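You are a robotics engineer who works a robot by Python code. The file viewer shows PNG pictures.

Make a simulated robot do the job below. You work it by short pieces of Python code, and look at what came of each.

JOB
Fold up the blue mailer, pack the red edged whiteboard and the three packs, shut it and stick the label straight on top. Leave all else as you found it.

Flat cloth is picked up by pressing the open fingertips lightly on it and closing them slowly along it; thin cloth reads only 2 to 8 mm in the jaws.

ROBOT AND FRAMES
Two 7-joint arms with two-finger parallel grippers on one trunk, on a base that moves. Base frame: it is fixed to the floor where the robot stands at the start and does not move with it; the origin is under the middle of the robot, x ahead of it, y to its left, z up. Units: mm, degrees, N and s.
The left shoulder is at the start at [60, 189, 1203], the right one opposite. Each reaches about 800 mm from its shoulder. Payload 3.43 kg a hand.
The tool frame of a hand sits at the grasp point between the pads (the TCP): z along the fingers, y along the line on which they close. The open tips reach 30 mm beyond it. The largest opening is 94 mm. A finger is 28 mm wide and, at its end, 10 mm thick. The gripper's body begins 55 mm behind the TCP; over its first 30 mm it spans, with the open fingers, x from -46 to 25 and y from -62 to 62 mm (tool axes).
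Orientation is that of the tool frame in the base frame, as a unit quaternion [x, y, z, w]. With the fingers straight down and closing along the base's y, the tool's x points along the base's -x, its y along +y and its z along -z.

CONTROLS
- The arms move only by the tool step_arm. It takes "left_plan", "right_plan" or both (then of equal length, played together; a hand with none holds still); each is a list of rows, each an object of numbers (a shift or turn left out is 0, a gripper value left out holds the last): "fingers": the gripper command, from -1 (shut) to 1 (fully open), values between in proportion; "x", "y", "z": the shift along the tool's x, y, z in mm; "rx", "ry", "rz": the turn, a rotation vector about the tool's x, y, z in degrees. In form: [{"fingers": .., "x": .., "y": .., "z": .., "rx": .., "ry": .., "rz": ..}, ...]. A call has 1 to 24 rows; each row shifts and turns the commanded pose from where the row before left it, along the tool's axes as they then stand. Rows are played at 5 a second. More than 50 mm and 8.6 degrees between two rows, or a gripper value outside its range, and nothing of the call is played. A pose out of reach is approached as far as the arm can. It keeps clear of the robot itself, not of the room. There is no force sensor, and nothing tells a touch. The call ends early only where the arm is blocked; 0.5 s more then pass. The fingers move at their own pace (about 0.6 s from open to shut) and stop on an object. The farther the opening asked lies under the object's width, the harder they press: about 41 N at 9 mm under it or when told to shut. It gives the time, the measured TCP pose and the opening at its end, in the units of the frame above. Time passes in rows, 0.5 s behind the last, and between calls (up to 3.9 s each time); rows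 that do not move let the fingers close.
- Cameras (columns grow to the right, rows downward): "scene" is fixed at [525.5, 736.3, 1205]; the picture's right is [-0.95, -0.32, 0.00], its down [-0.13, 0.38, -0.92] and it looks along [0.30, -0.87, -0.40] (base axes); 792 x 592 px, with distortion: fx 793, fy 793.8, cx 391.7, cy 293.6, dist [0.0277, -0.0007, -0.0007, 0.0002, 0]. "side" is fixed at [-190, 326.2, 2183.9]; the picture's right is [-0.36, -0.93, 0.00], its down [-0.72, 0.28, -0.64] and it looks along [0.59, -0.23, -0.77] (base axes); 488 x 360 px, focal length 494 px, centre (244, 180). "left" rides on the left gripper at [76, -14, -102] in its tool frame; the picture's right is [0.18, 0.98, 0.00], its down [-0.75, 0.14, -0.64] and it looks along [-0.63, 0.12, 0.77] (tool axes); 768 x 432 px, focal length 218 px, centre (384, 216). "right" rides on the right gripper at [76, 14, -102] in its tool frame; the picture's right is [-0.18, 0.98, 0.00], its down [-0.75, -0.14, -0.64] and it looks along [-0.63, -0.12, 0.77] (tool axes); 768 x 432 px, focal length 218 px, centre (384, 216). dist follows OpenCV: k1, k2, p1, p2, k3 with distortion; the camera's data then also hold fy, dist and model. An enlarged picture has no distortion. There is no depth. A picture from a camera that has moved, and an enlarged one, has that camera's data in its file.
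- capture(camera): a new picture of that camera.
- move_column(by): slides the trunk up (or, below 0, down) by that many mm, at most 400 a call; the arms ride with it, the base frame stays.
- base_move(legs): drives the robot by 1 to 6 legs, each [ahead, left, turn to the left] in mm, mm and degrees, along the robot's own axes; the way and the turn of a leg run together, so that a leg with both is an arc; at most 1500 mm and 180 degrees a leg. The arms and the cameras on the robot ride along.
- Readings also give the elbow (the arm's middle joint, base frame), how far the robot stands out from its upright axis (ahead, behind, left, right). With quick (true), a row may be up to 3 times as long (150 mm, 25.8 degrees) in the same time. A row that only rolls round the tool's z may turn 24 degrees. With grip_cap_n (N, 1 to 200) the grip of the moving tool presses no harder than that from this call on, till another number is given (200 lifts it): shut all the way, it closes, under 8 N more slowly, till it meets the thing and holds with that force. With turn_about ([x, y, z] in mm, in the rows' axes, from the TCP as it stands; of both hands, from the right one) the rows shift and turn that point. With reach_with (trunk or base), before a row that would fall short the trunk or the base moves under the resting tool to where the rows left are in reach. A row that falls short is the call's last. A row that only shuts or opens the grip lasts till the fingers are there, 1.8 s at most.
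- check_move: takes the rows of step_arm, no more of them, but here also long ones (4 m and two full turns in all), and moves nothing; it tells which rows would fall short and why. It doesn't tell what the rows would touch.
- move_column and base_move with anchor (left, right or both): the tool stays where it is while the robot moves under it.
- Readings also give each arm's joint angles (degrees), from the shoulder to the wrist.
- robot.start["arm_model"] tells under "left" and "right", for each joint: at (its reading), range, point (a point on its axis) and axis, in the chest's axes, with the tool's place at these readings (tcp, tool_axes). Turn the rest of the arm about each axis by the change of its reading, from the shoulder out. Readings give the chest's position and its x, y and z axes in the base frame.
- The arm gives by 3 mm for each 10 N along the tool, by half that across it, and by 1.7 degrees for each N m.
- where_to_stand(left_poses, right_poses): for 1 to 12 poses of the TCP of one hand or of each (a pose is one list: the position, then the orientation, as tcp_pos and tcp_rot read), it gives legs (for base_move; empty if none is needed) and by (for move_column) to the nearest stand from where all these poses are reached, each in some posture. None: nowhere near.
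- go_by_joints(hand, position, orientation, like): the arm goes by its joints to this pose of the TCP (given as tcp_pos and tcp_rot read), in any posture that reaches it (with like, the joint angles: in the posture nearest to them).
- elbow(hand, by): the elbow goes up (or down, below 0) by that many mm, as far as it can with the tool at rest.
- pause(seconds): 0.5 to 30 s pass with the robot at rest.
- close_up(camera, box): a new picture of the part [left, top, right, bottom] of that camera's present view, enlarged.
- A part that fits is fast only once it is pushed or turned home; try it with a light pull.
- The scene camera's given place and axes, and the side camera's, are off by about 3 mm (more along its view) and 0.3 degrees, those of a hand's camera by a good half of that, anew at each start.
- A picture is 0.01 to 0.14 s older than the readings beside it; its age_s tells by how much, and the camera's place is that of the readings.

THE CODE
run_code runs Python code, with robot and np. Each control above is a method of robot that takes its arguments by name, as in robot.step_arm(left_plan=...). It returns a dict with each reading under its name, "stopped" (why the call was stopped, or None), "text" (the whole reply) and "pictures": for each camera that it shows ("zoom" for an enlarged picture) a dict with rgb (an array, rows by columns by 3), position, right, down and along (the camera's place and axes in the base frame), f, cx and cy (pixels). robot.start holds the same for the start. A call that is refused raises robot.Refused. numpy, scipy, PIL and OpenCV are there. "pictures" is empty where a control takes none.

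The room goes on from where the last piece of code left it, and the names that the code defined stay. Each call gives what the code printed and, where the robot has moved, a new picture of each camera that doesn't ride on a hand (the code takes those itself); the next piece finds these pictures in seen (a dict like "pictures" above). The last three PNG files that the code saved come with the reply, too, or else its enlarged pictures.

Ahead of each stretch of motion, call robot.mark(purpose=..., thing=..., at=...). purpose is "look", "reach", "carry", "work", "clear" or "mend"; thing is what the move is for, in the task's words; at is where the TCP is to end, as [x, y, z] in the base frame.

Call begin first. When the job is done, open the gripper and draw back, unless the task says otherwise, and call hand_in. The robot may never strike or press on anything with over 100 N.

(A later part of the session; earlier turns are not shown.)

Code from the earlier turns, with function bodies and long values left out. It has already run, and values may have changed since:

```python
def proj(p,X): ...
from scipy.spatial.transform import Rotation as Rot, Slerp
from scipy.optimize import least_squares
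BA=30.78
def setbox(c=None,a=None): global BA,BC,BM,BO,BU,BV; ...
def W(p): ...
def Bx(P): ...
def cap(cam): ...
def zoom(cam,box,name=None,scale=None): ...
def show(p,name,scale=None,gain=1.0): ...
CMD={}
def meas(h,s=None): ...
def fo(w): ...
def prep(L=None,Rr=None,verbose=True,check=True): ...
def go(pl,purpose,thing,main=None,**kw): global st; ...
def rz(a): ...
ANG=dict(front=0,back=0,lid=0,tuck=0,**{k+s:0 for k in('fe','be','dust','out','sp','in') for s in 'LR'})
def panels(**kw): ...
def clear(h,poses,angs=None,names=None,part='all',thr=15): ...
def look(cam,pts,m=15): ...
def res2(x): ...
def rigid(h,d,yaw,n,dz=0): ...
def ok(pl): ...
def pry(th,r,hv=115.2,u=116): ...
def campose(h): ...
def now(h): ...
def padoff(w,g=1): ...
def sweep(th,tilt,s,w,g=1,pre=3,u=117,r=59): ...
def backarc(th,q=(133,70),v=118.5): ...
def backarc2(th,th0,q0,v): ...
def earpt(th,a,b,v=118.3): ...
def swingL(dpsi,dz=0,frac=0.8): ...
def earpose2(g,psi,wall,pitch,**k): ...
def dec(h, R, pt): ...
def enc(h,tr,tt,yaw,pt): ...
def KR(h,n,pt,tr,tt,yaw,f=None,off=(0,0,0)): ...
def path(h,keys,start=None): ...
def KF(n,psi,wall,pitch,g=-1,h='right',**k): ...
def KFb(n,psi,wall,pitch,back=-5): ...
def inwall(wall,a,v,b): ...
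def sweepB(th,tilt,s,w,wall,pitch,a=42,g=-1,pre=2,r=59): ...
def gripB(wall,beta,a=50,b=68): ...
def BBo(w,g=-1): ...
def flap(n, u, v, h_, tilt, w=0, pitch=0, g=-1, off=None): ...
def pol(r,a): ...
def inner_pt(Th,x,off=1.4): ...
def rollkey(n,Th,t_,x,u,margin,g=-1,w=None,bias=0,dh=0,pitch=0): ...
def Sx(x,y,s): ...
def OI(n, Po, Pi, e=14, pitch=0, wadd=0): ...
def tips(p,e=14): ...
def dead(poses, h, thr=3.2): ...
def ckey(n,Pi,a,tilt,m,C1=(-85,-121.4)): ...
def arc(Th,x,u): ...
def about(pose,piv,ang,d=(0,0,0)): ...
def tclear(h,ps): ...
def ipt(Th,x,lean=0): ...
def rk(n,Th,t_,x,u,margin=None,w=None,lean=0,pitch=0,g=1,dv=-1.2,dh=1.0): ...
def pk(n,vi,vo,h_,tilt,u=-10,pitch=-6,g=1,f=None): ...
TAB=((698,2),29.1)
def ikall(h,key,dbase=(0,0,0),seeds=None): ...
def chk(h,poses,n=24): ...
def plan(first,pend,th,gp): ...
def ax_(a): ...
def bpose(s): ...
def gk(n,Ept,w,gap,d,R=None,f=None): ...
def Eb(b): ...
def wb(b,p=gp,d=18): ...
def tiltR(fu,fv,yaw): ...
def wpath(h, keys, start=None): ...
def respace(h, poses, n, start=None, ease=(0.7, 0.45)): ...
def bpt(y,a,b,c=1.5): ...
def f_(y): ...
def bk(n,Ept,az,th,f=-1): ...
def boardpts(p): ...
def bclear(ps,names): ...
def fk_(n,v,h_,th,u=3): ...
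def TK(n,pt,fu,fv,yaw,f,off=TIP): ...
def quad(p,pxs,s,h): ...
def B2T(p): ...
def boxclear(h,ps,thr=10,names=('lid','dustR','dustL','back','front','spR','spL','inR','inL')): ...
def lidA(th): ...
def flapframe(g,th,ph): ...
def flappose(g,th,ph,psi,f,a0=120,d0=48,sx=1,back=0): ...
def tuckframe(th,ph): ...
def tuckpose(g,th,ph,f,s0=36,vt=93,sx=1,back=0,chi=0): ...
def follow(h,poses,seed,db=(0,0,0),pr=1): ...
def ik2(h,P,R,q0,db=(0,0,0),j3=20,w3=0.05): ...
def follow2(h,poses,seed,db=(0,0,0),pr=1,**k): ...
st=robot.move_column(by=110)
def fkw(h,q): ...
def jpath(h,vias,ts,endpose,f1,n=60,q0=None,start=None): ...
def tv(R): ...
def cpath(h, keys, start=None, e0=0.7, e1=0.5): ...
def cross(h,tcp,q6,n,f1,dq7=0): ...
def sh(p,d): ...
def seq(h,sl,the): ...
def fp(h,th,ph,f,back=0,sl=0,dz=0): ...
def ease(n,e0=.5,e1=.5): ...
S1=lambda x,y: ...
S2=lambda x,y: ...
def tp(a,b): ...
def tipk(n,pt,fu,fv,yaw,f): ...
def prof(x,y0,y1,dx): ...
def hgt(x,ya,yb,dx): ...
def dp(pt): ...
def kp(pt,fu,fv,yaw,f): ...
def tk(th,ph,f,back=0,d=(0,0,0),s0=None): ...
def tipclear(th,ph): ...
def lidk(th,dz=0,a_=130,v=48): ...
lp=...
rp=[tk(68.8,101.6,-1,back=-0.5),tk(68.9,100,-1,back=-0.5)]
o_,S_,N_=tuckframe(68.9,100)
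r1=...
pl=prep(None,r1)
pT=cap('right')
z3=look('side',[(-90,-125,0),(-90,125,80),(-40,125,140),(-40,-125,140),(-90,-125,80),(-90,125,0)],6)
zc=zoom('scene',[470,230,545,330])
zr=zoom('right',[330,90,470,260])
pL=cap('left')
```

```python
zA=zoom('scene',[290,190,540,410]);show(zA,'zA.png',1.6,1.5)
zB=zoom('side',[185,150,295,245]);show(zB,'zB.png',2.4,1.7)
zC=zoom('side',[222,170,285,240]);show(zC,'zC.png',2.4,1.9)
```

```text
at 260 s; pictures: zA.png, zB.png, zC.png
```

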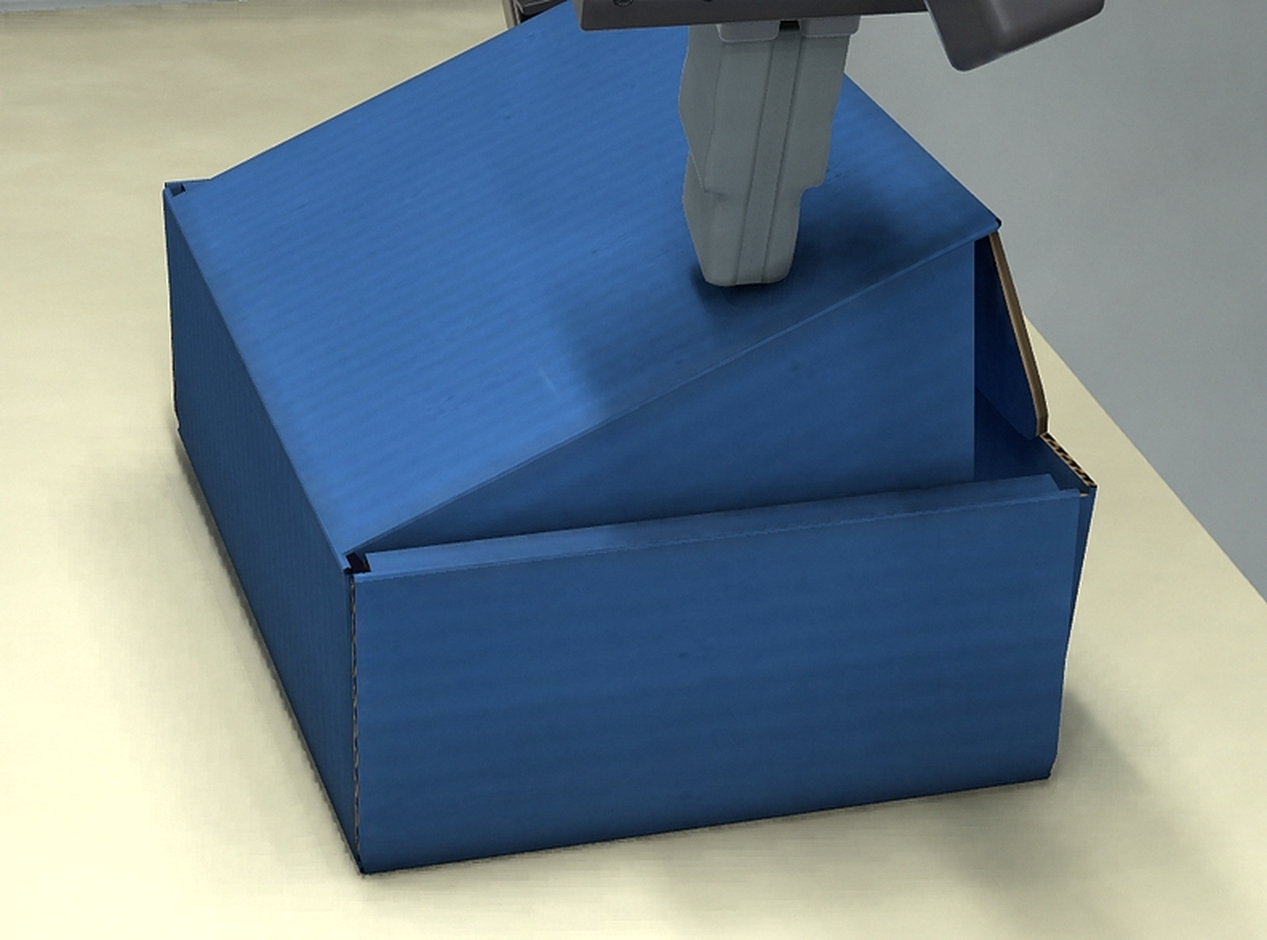

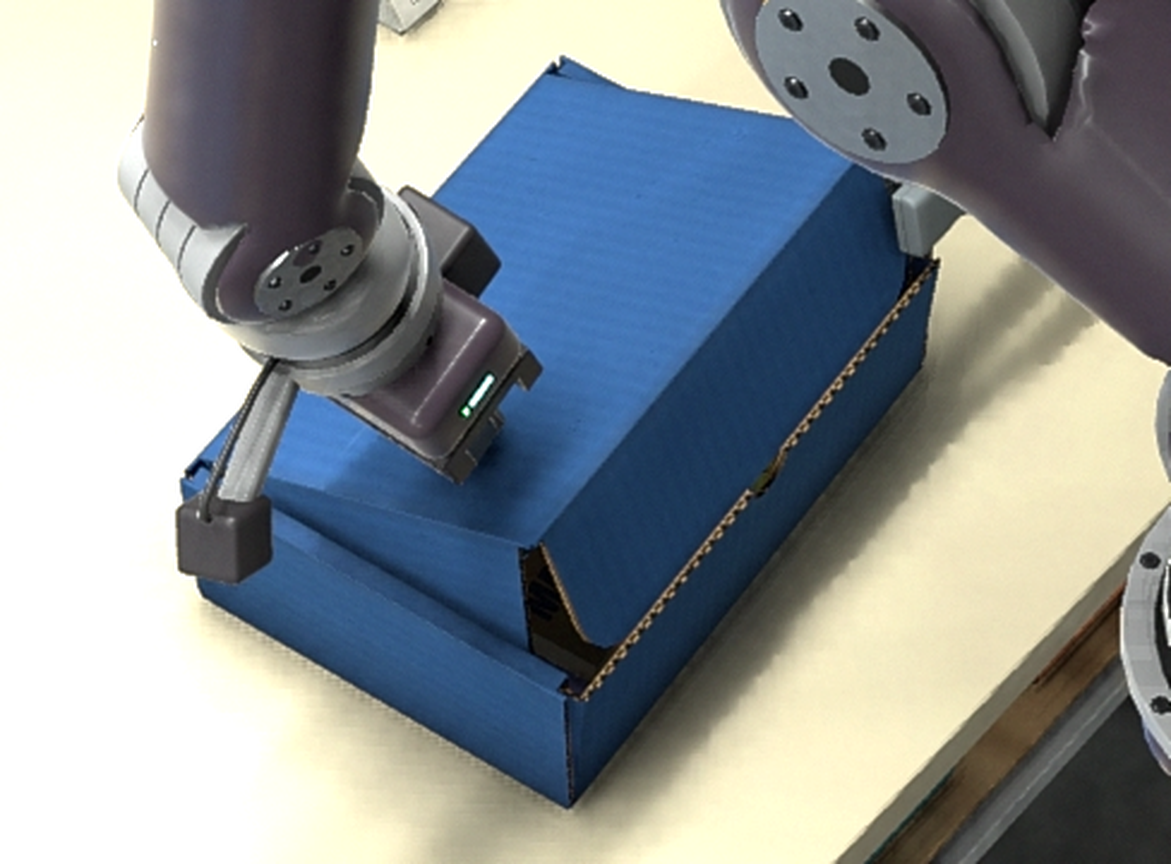

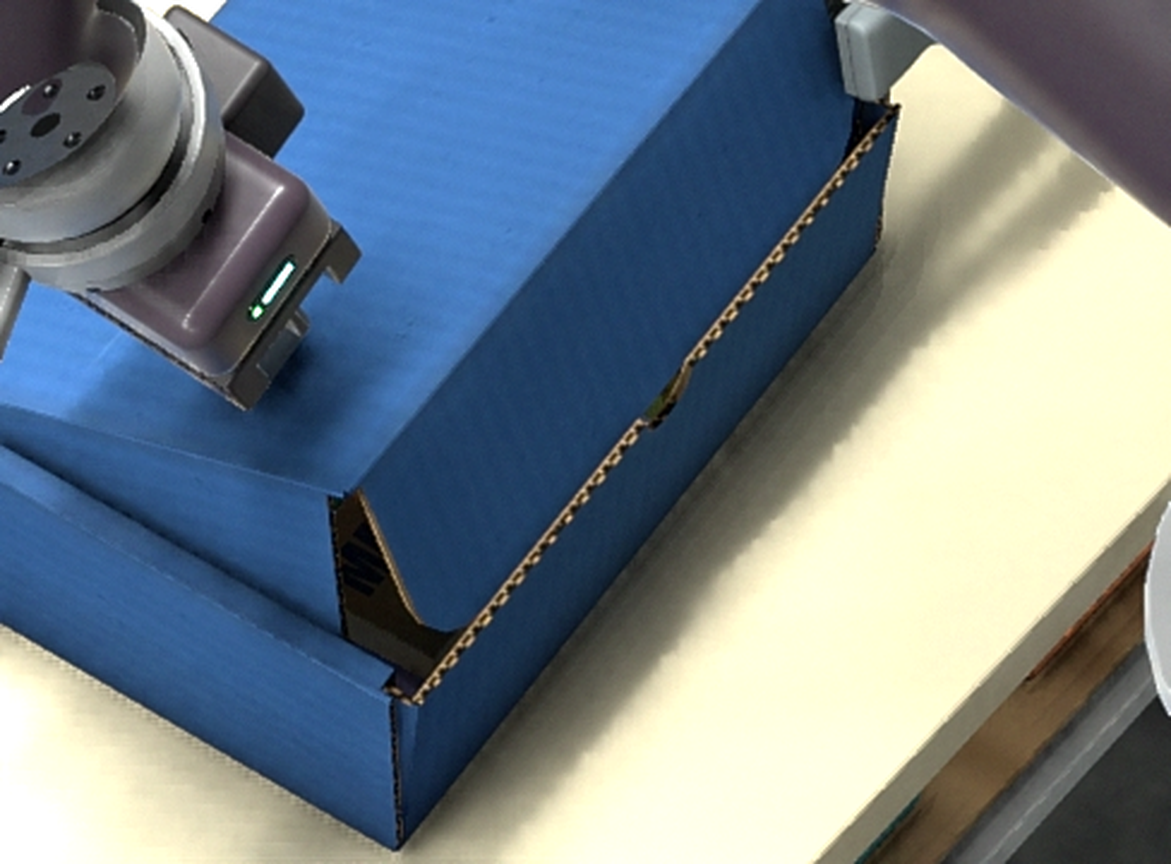

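```python
def fit6(obs,free,tilt=True):
    def un(x):
        A=dict(zip(free,x));d=x[len(free):];Rm=Rot.from_rotvec(np.radians([d[3],d[4],0]) if tilt else [0,0,0]).as_matrix()@rz(d[2]);return A,Rm,np.array([d[0],d[1],d[5] if tilt else 0])
    def f(x):
        A,Rm,t=un(x);pn=panels(**A);r=[]
        for p,px,n,l in obs:
            k,o,R=pn[n];X=W(Rm@(o+R@np.array(l,float))+t);r+=list((proj(p,X)-np.array(px))*np.linalg.norm(X-p['position'])/p['f'])
        return np.array(r)
    s=least_squares(f,np.r_[[ANG[k] for k in free],np.zeros(6 if tilt else 3)])
    print(dict(zip(list(free)+['du','dv','dyaw','roll','pitch','dz'],s.x.round(1).tolist())));print('res',s.fun.round(1));return un(s.x)
A6=lambda x,y:(zA,Sx(x,y,1.6));B6=lambda x,y:(zB,Sx(x,y,2.4));C6=lambda x,y:(zc,Sx(x,y,1.6));L6=lambda x,y:(pL,Sx(x,y,1.5));R6=lambda x,y:(pT,Sx(x,y,1.5))
ob=[(*A6(363,872),'outL',(85,-1,-1)),(*A6(1051,777),'outL',(-85,-1,-1)),(*A6(356,580),'outL',(85,76,-1.4)),(*A6(1078,495),'outL',(-85,76,-1.4)),(*A6(1097,487),'front',(74.7,118.5,-1.4)),
    (*A6(165,184),'outR',(85,77,0)),(*A6(179,428),'back',(-1,-119,-1)),(*A6(1000,224),'lid',(164.5,109.5,-1)),
    (*B6(570,806),'outL',(-85,-1,-1)),(*B6(203,596),'outL',(85,-1,-1)),(*B6(563,692),'outL',(-85,76,-1.4)),(*B6(181,483),'outL',(85,76,-1.4)),(*B6(561,57),'outR',(85,77,-1)),(*B6(937,262),'front',(74.7,-118,0)),(*B6(585,698),'front',(74.7,118,0)),(*B6(922,366),'front',(-1,-119,-1)),(*B6(537,547),'lid',(164,109.5,-1)),
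    (*C6(674,537),'tuck',(60,101,-1.4)),(*C6(673,573),'tuck',(66,94,-1.4)),(*C6(662,480),'tuck',(50,104,-1.4)),
    (*R6(1027,208),'outR',(85,77,-1.4)),(*R6(962,350),'outR',(85,-1,-1)),(*R6(574,195),'lid',(164.5,-109.5,-1)),(*R6(563,127),'lid',(164.5,109.5,-1))]
A,Rm,t6=fit6(ob,['front','back','lid','tuck','outL','outR'])
pn=panels(**A)
k,o,R=pn['tuck'];print('tuck tip',(o+R@[69,0,-1.4]).round(1),'theta',A['back']+A['lid']-90)
for h in ('right','left'):
    P,Rh=meas(h);w=st[h+'_grip_width']
    for nm,l in (('y+ pad',(14,w/2,30)),('y+ back',(14,w/2+10,30)),('y+ back low',(-14,w/2+10,30)),('y- pad',(14,-w/2,30)),('y- back',(14,-w/2-10,30))):
        X=Rm.T@(Bx(P+Rh@np.array(l,float))-t6);k,o,R=pn['lid'];ll=R.T@(X-o);k,o,R=pn['tuck'];tt=R.T@(X-o)
        print(h,nm,'box',X.round(1),'lid(a,v,d)',ll.round(1),'edge gap',round(ll[0]-(156-23*ll[2]/65),1),'tuck(s,v,n)',tt.round(1))
for c in ((85,120,0),(-85,120,0),(85,-120,0),(-85,-120,0)): print(c,(Rm@np.array(c,float)+t6).round(1))
```

```text
{'front': 85.2, 'back': 89.0, 'lid': 68.0, 'tuck': 93.4, 'outL': 89.2, 'outR': 90.8, 'du': -12.6, 'dv': -32.1, 'dyaw': 4.2, 'roll': -1.7, 'pitch': 0.1, 'dz': 4.2}
res [-1.1  0.7  0.6 -0.4 -0.7 -0.5  0.3 -1.3 -0.  -0.4  0.5  0.1  0.1  2.5 -0.5 -1.6  1.2  2.  -0.2  0.2  0.6  2.5 -0.2 -1.   0.1 -0.1  1.1 -1.6 -0.5
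  0.3  0.3  1.8 -0.9 -0.9  1.   2.2 -0.2  0.3  1.   1.2  0.6 -2.4  0.9  2.   0.4 -0.  -0.9 -0.7]
tuck tip [-90.    0.   75.5] theta 67.02031266722037
right y+ pad box [-70.9 -98.8 121.3] lid(a,v,d) [161.1 -98.8  19.3] edge gap 12.0 tuck(s,v,n) [ 19.4 -98.8   1.2]
right y+ back box [-61.1 -99.5 119.4] lid(a,v,d) [151.4 -99.5  17.2] edge gap 1.5 tuck(s,v,n) [ 17.9 -99.5  11.1]
right y+ back low box [-66.3 -98.3  91.9] lid(a,v,d) [145.4 -98.3  44.6] edge gap 5.2 tuck(s,v,n) [ 45.6 -98.3  15.4]
right y- pad box [-78.3 -98.3 122.7] lid(a,v,d) [168.5 -98.3  20.9] edge gap 19.9 tuck(s,v,n) [ 20.6 -98.3  -6.3]
right y- back box [-88.1 -97.6 124.6] lid(a,v,d) [178.3 -97.6  23. ] edge gap 30.4 tuck(s,v,n) [ 22.1 -97.6 -16.1]
left y+ pad box [-13.4  91.9 123.1] lid(a,v,d) [108.9  91.9  -4.8] edge gap -48.8 tuck(s,v,n) [-1.5 91.9 54.8]
left y+ back box [ -3.5  91.2 123.1] lid(a,v,d) [99.8 91.2 -8.7] edge gap -59.3 tuck(s,v,n) [-4.9 91.2 64.2]
left y+ back low box [ -5.4  65.1 133.3] lid(a,v,d) [105.5  65.1 -17.3] edge gap -56.6 tuck(s,v,n) [-13.8  65.1  58.9]
left y- pad box [-13.4  91.9 123.1] lid(a,v,d) [108.9  91.9  -4.8] edge gap -48.8 tuck(s,v,n) [-1.5 91.9 54.8]
left y- back box [-23.4  92.7 123.1] lid(a,v,d) [118.1  92.7  -0.9] edge gap -38.2 tuck(s,v,n) [ 1.8 92.7 45.4]
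(85, 120, 0) [63.3 93.8  0.4]
(-85, 120, 0) [-106.2   81.2    0.9]
(85, -120, 0) [  81.1 -145.4    7.5]
(-85, -120, 0) [ -88.5 -158.     8.1]
at 260 s; pictures: none, as the robot has not moved
```

```python
Rb4=rz(4.2)
P,R,f=CMD['right'];tipw=P+R@np.array([0,0,22.])
def rr(d,yaw): 
    Rn=rz(yaw)@R;return (tipw+BM@np.array(d,float)-Rn@np.array([0,0,22.]),Rn,f)
d1=np.array([0,-3.2,-7.2]);d2=d1+Rb4@[-1.9,0,-8.8]
rp=[rr(d1*.5,.8),rr(d1,2),rr((d1+d2)/2,3.2),rr(d2,4.2)]
lp=[sh(CMD['left'],d) for d in ((0,-1.2,-1.2),(-.3,-3,-2.6),(-.8,-3.4,-3.6),(-1.2,-3.4,-4.6))]
pl=prep(lp,rp)
if ok(pl): s=go(pl,'mend','finger wedged beside the tuck flap',main='right')
zA=zoom('scene',[290,190,540,410]);show(zA,'zA.png',1.6,1.5)
zr=zoom('right',[330,90,470,260]);show(zr,'zr.png',1.6,1.7)
zC=zoom('side',[222,170,285,240]);show(zC,'zC.png',2.4,1.9)
```

```text
rows 4 hand gap min 175 at 2
left max step 2.3 mm 0.0 deg lowest body h 192
right max step 4.4 mm 1.2 deg lowest body h 51
every row is in reach
left box [-33.2  56.9 153.8] meas-cmd [-0.1  0.5  2.8] [ 0.1  0.2 -0.1] grip 0.0 q [   6.   61.    9.  102. -112.  -25.   19.]
right box [ -81.9 -165.6  100.7] meas-cmd [0.4 2.8 0.4] [ 0.3  0.  -0. ] grip 7.7 q [  14.   99.   43.   16. -109.  -98. -148.]
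at 261 s; pictures: scene, side, zA.png, zr.png, zC.png
```

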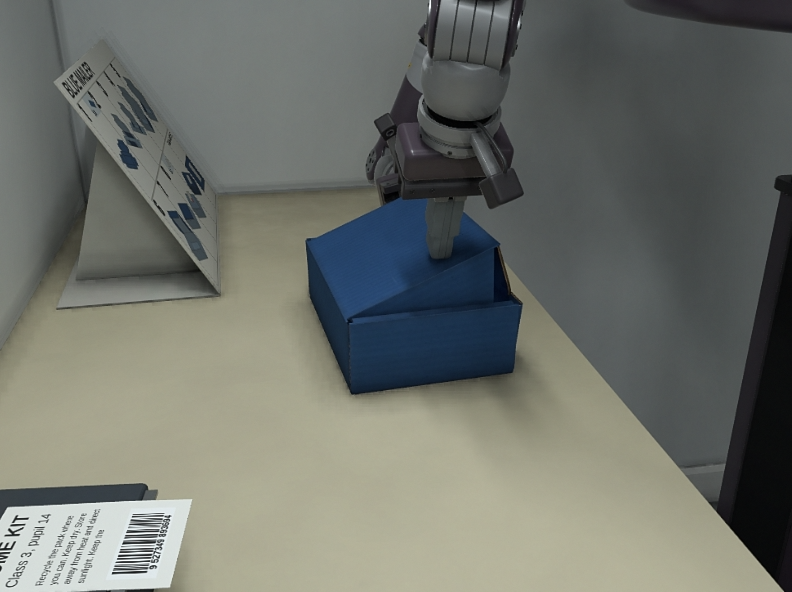

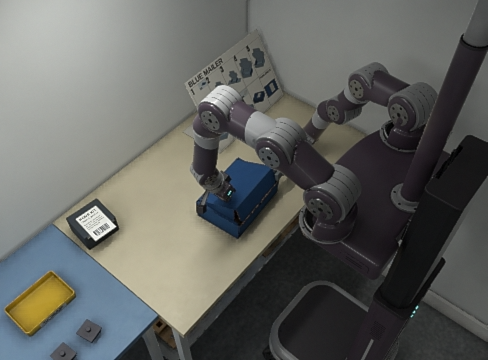

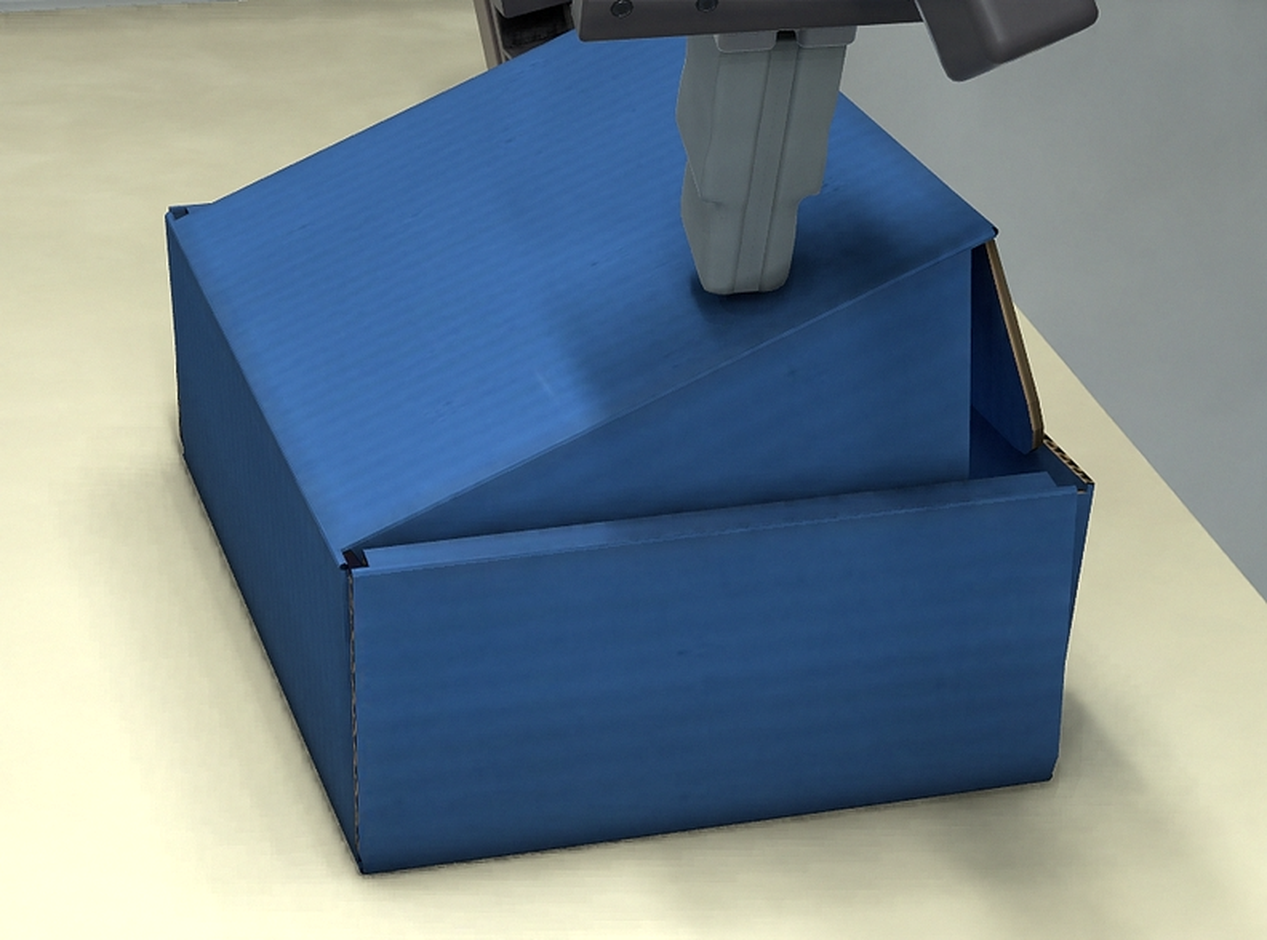

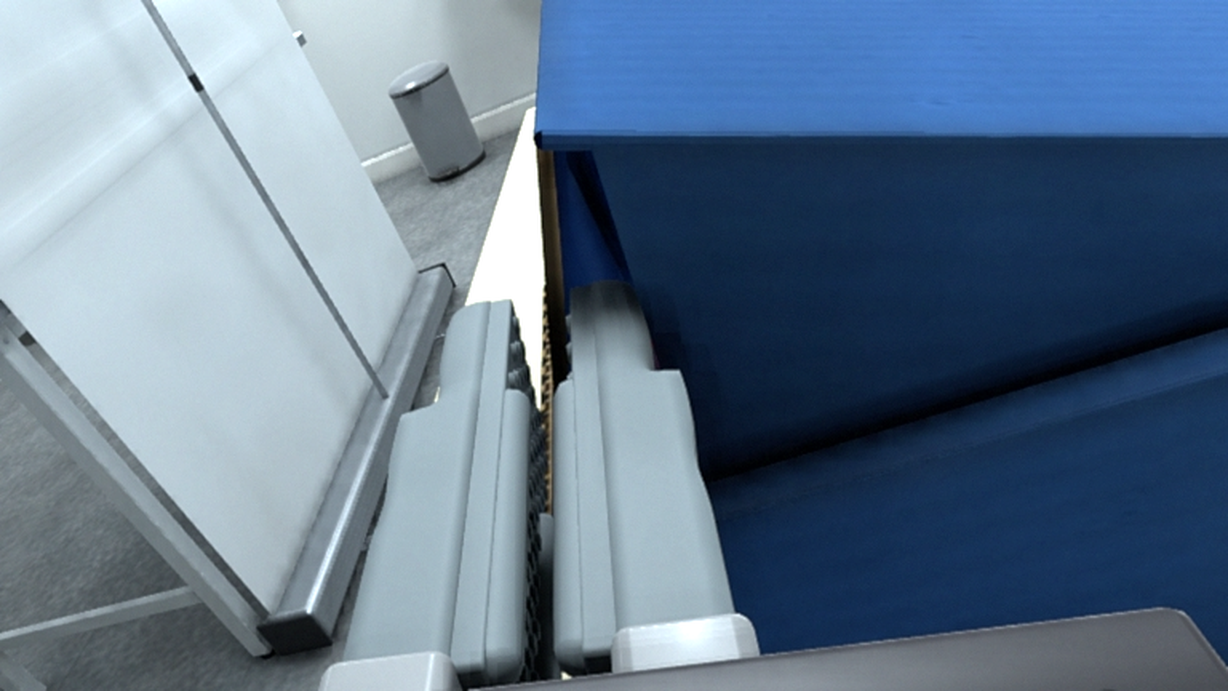

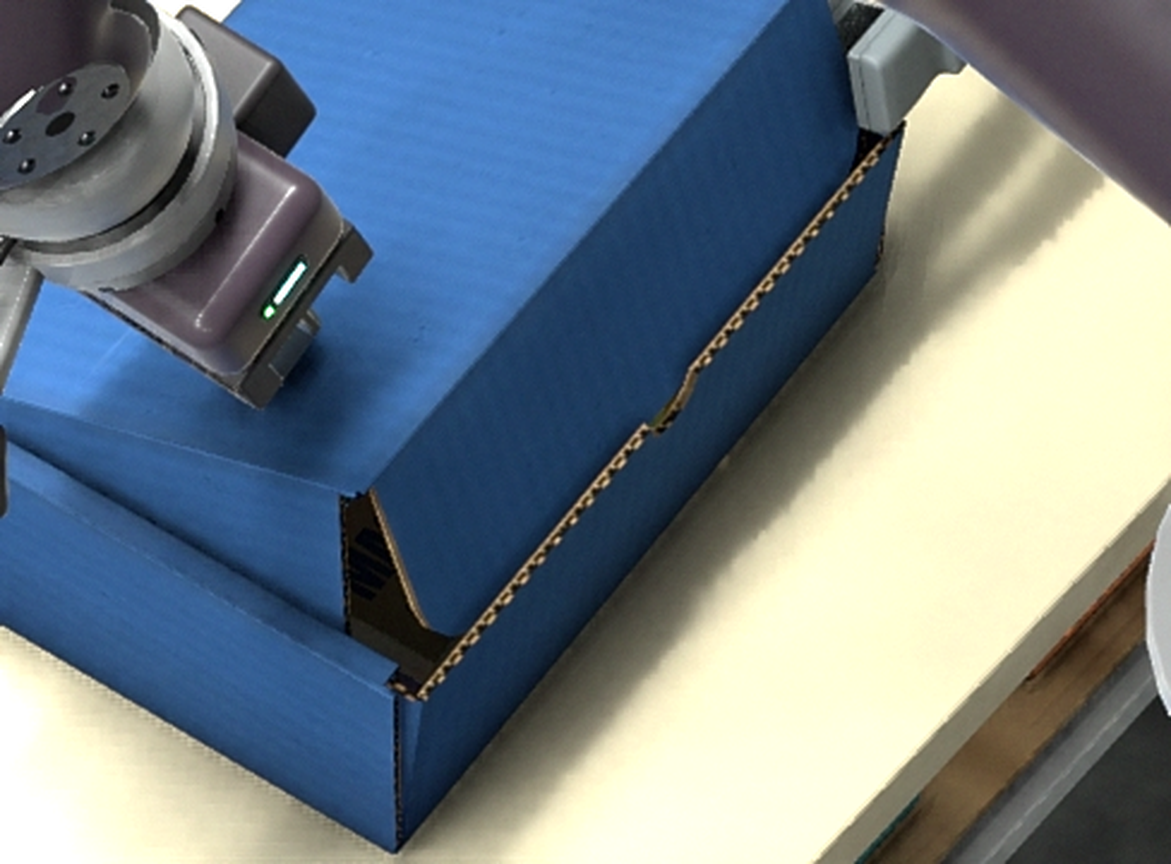

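```python
P,R,f=CMD['right']
rp=[(P-R[:,2]*d+BM@np.array([0,0,dz]),R,f) for d,dz in ((3,-.3),(7,-.6),(12,-.8))]
lp=[sh(CMD['left'],d) for d in ((-.1,0,-.4),(-.2,0,-.8),(-.3,0,-1.2))]
pl=prep(lp,rp)
if ok(pl): s=go(pl,'mend','finger wedged beside the tuck flap',main='right')
zA=zoom('scene',[290,190,540,410]);show(zA,'zA.png',1.6,1.5)
zr=zoom('right',[330,90,470,260]);show(zr,'zr.png',1.6,1.7)
zC=zoom('side',[222,170,285,240]);show(zC,'zC.png',2.4,1.9)
```

```text
rows 3 hand gap min 178 at 0
left max step 0.4 mm 0.0 deg lowest body h 191
right max step 5.0 mm 0.0 deg lowest body h 51
every row is in reach
left box [-33.2  57.9 153.8] meas-cmd [0.2 1.6 4. ] [ 0.1  0.1 -0.1] grip 0.0 q [   6.   61.    9.  102. -112.  -25.   19.]
right box [ -81.5 -178.8   98.4] meas-cmd [-0.2  1.5 -1.1] [ 0.2  0.1 -0.1] grip 7.6 q [  16.  100.   41.   16. -110.  -99. -147.]
at 262 s; pictures: scene, side, zA.png, zr.png, zC.png
```

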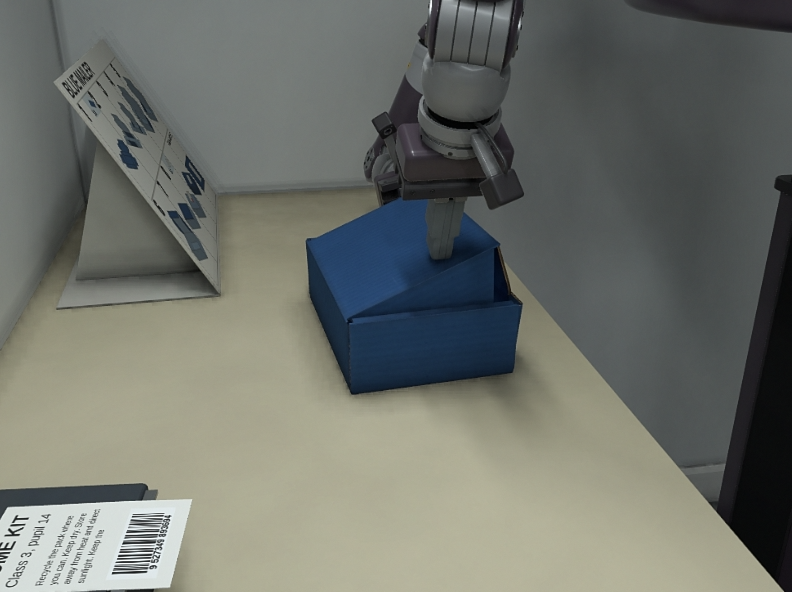

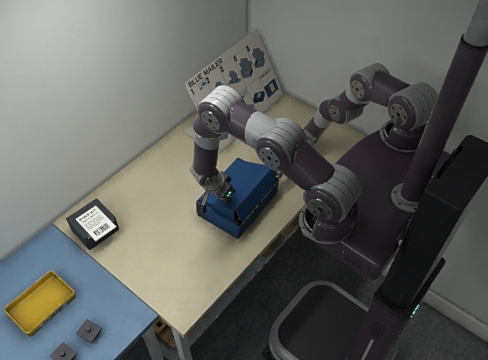

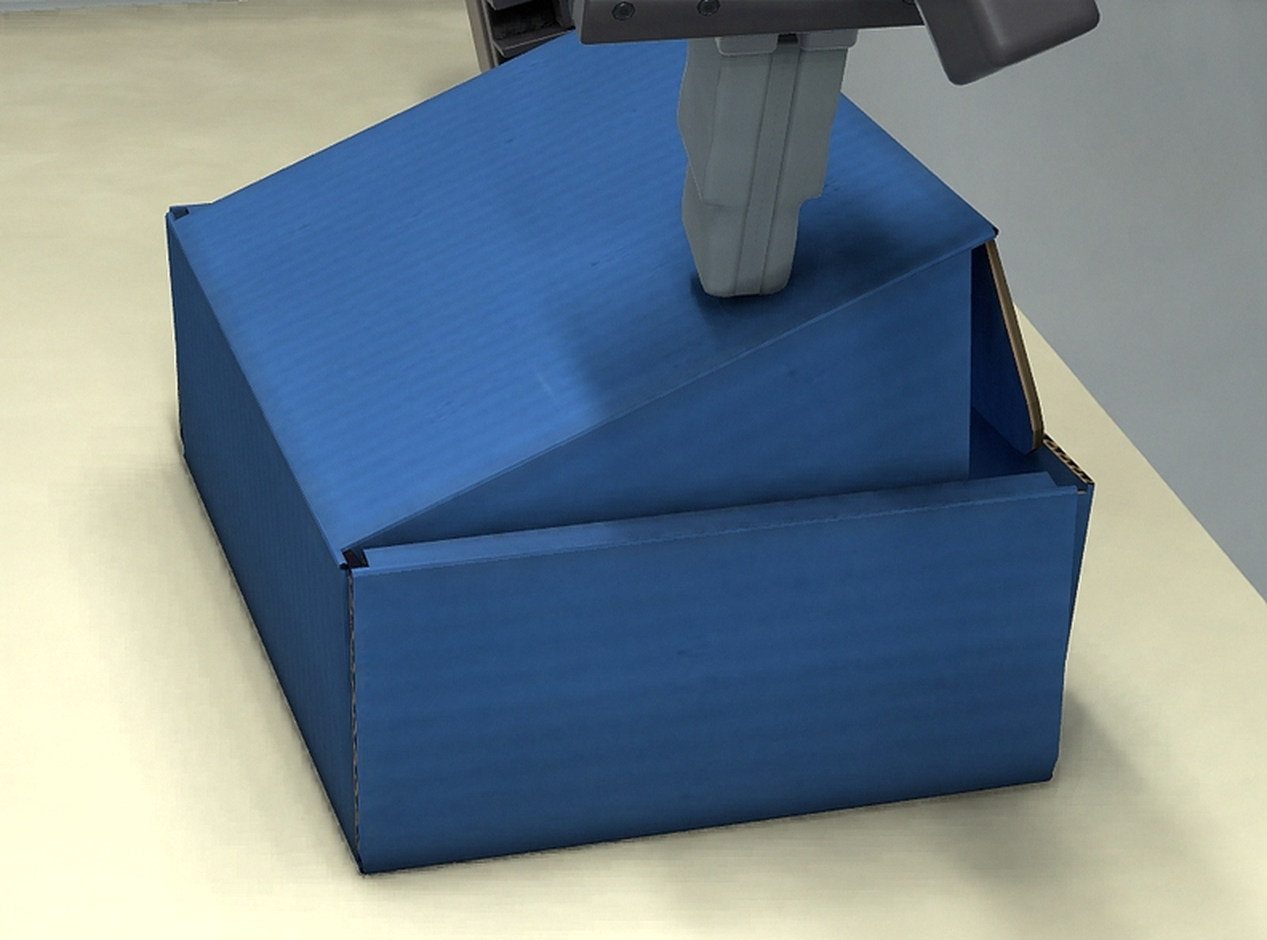

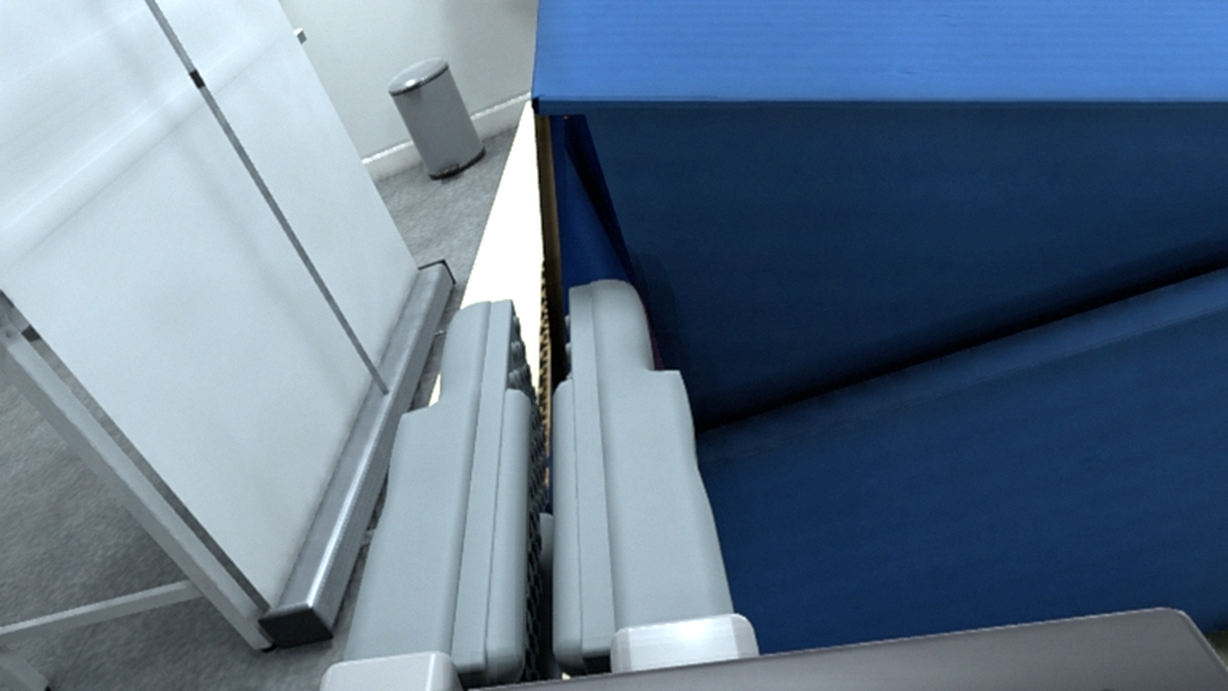

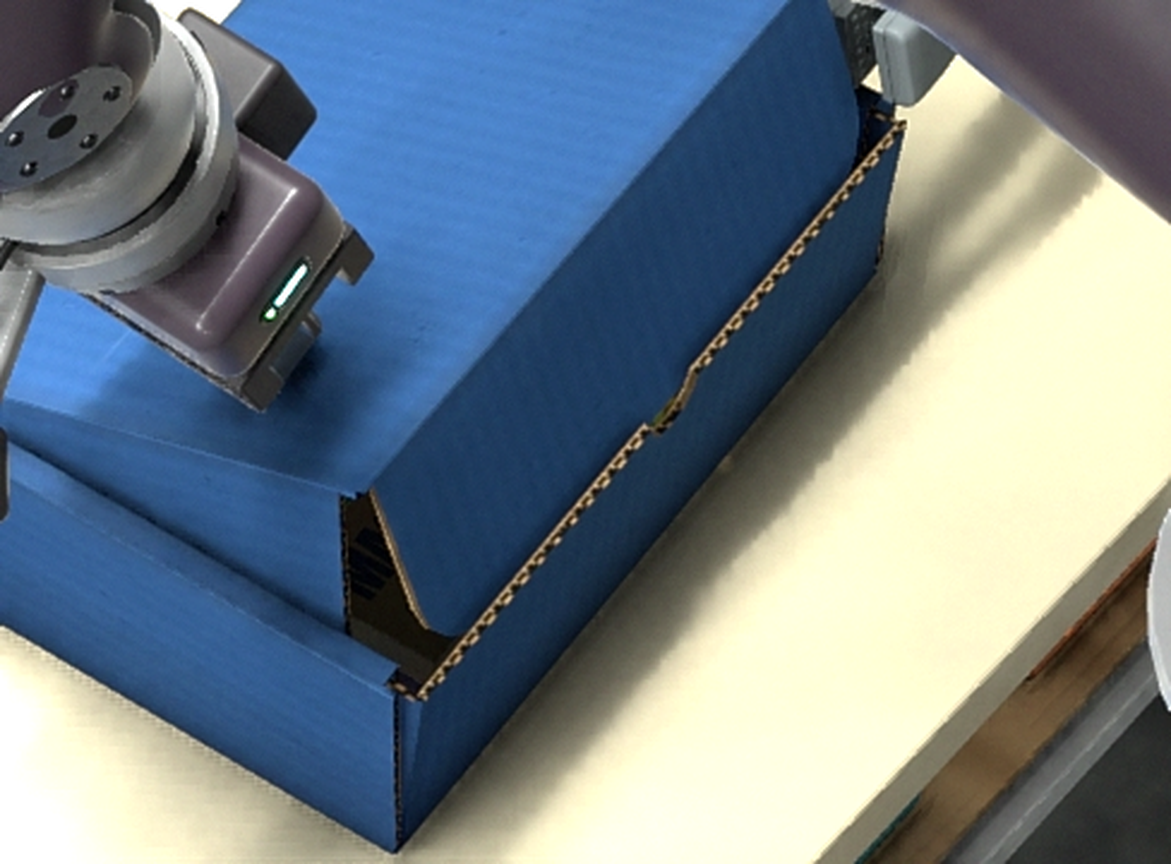

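```python
BOX=(W((t6[0],t6[1],0))[:2],BA+4.2);setbox(*BOX);dA=BOX[1]-TAB[1]
ANG.update(front=85.2,back=89,lid=69.2,tuck=93.5,outL=89.2,outR=89.8)
Pm,Rm_=meas('left');c0=Bx(Pm+Rm_@np.array([14,-10,30.]));print(c0.round(1))
H0=np.array([85,76.2]);r0=np.linalg.norm(c0[[0,2]]-H0);a0=np.arctan2(c0[2]-H0[1],H0[0]-c0[0]);print(r0,np.degrees(a0))
L0=CMD['left']
def lp_at(al,extra=0):
    c=np.array([H0[0]-r0*np.cos(al),c0[1],H0[1]+r0*np.sin(al)]);return sh(L0,c-c0+[0,0,-extra])
lp=[lp_at(a0+(np.radians(4)-a0)*s_) for s_ in ease(7,.5,.6)]
P,R,f=CMD['right']
rp=[(P-R[:,2]*d+BM@np.array([0,0,dz]),R,f) for d,dz in ((5,0),(11,1),(15,5))]
pl=prep(lp,rp)
if ok(pl): s=go(pl,'work','mailer lid')
print(Bx(meas('left')[0]+meas('left')[1]@np.array([14,-10,30.])).round(1))
zA=zoom('scene',[290,190,540,410]);show(zA,'zA.png',1.6,1.5)
zB=zoom('side',[185,150,295,245]);show(zB,'zB.png',2.4,1.7)
pT=cap('right');show(pT,'r.png',1.5,1.3)
```

```text
[-23.9  93.2 120.7]
117.62583015547278 22.24768351735969
rows 7 hand gap min 192 at 0
left max step 6.1 mm 0.0 deg lowest body h 154
right max step 6.1 mm 0.0 deg lowest body h 51
every row is in reach
left box [-21.7  90.3 117. ] meas-cmd [1.  0.6 3.5] [ 0.1  0.  -0.2] grip 0.0 q [   7.   66.   13.   97. -105.  -24.   11.]
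right box [ -78.8 -156.5  104.8] meas-cmd [0.6 1.3 0.3] [ 0.2 -0.1 -0.2] grip 7.6 q [  18.   99.   41.   16. -112. -100. -147.]
[-31.6  92.2  83.9]
at 263 s; pictures: scene, side, zA.png, zB.png, r.png
```

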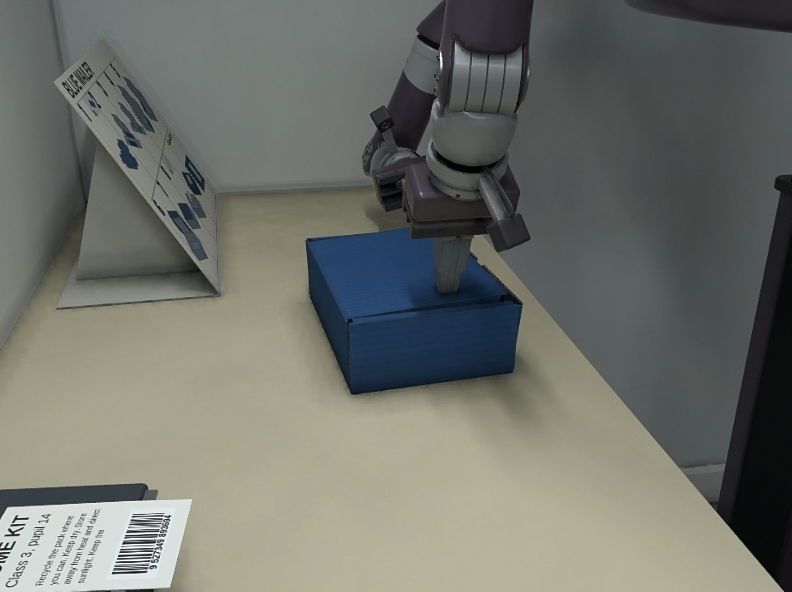

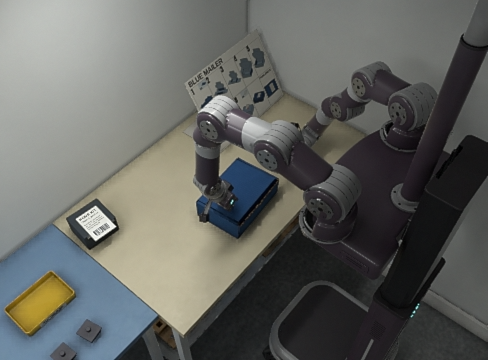

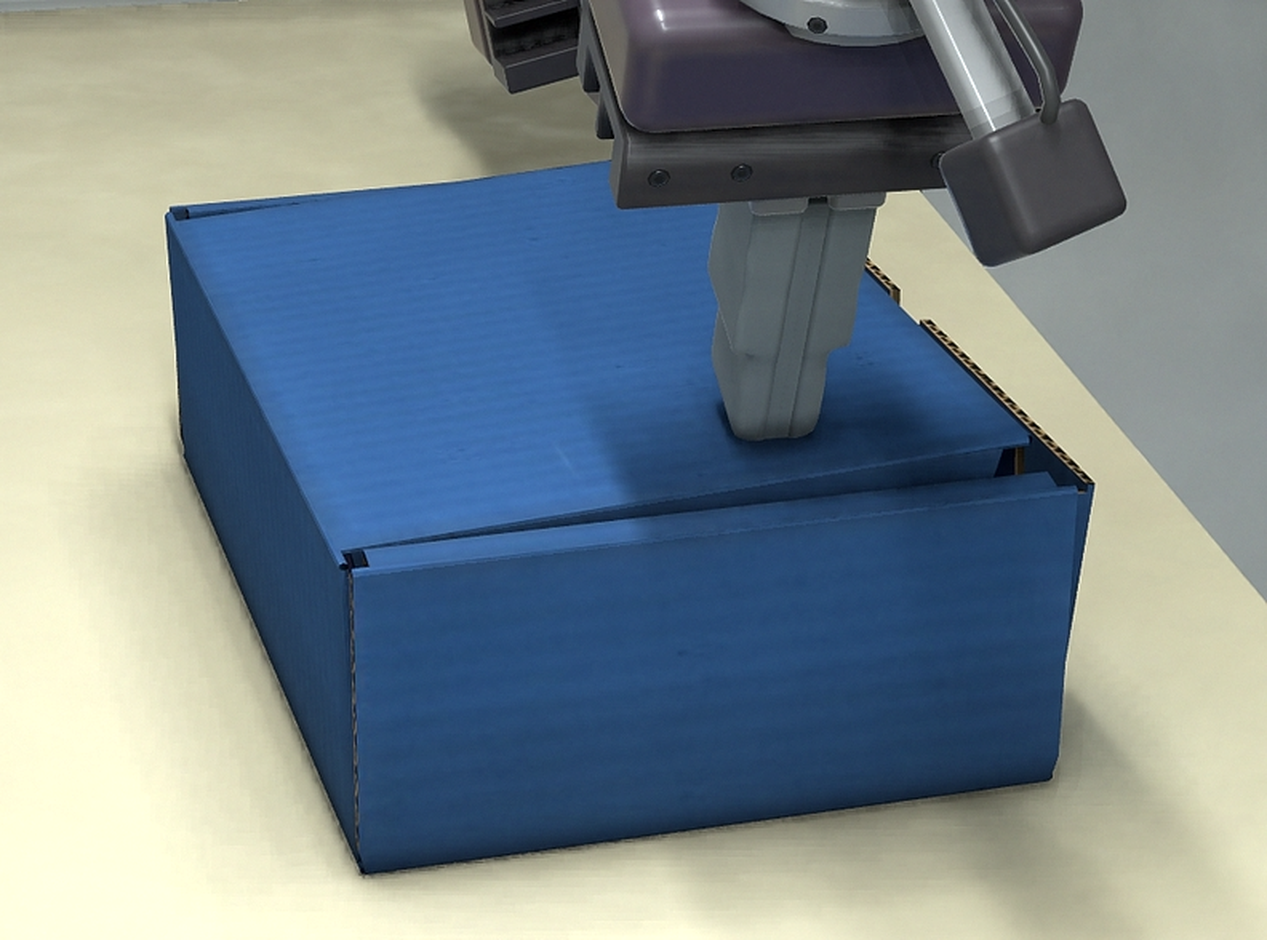

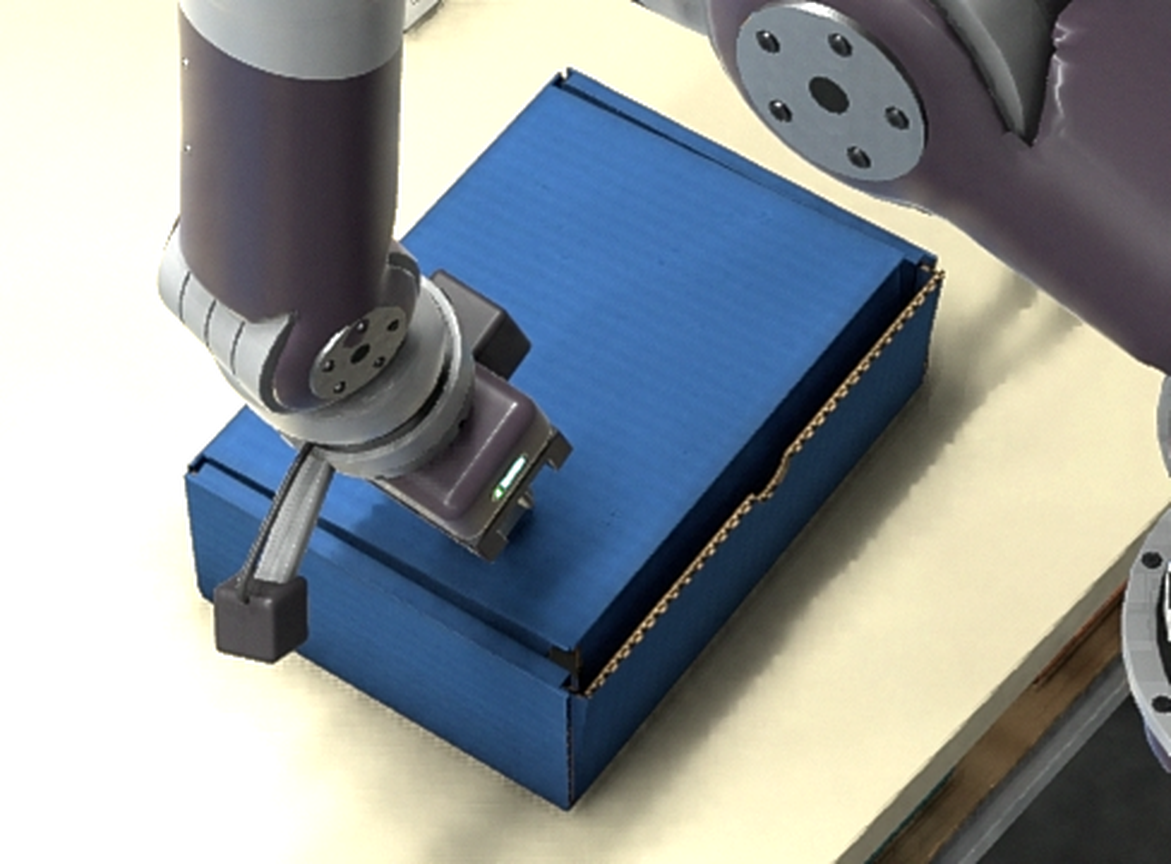

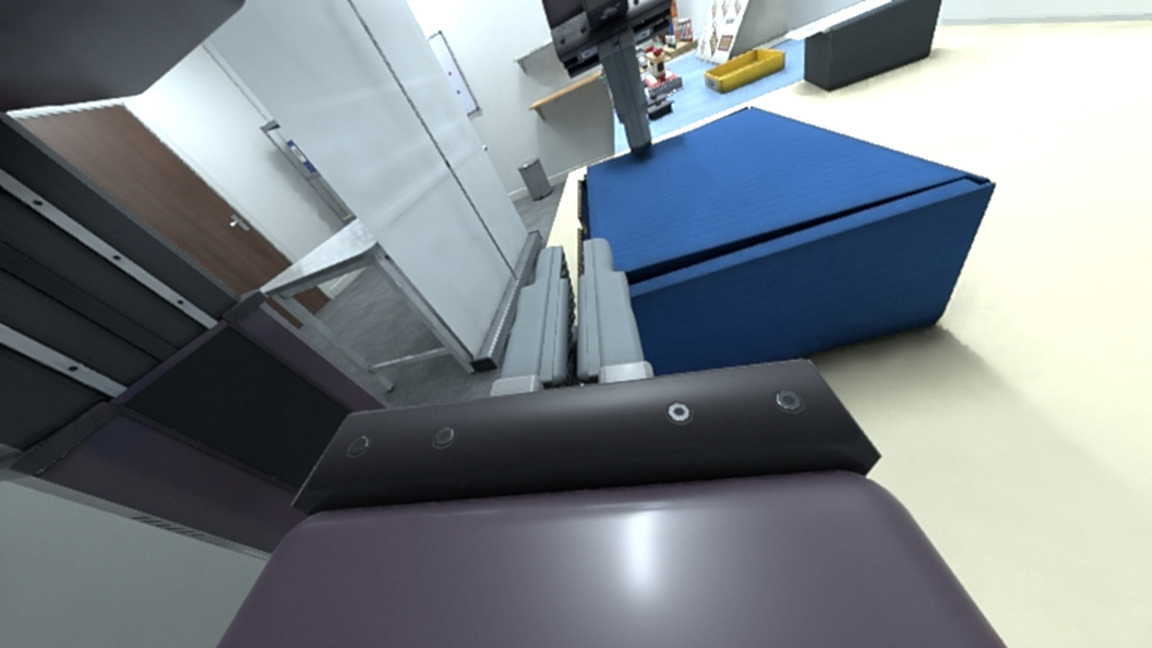

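```python
lp=[sh(CMD['left'],(0,0,-d)) for d in (3.5,6.5,8.3)]
s=go(prep(lp,None,verbose=False),'work','mailer lid')
print(Bx(meas('left')[0]+meas('left')[1]@np.array([14,-10,30.])).round(1))
zA=zoom('scene',[290,190,540,410]);show(zA,'zA.png',1.6,1.5)
zB=zoom('side',[185,150,295,245]);show(zB,'zB.png',2.4,1.7)
zD=zoom('side',[55,185,135,260]);show(zD,'zD.png',2.4,1.2)
```

```text
left box [-23.3  91.5 109.2] meas-cmd [-0.5  1.8  4. ] [ 0.  -0.2 -0. ] grip 0.0 q [   7.   66.   13.   96. -104.  -24.   10.]
right box [ -79.1 -156.3  104.9] meas-cmd [0.4 1.5 0.4] [ 0.2 -0.1 -0.2] grip 7.6 q [  18.   99.   41.   16. -112. -100. -147.]
[-33.   93.5  76.1]
at 264 s; pictures: scene, side, zA.png, zB.png, zD.png
```

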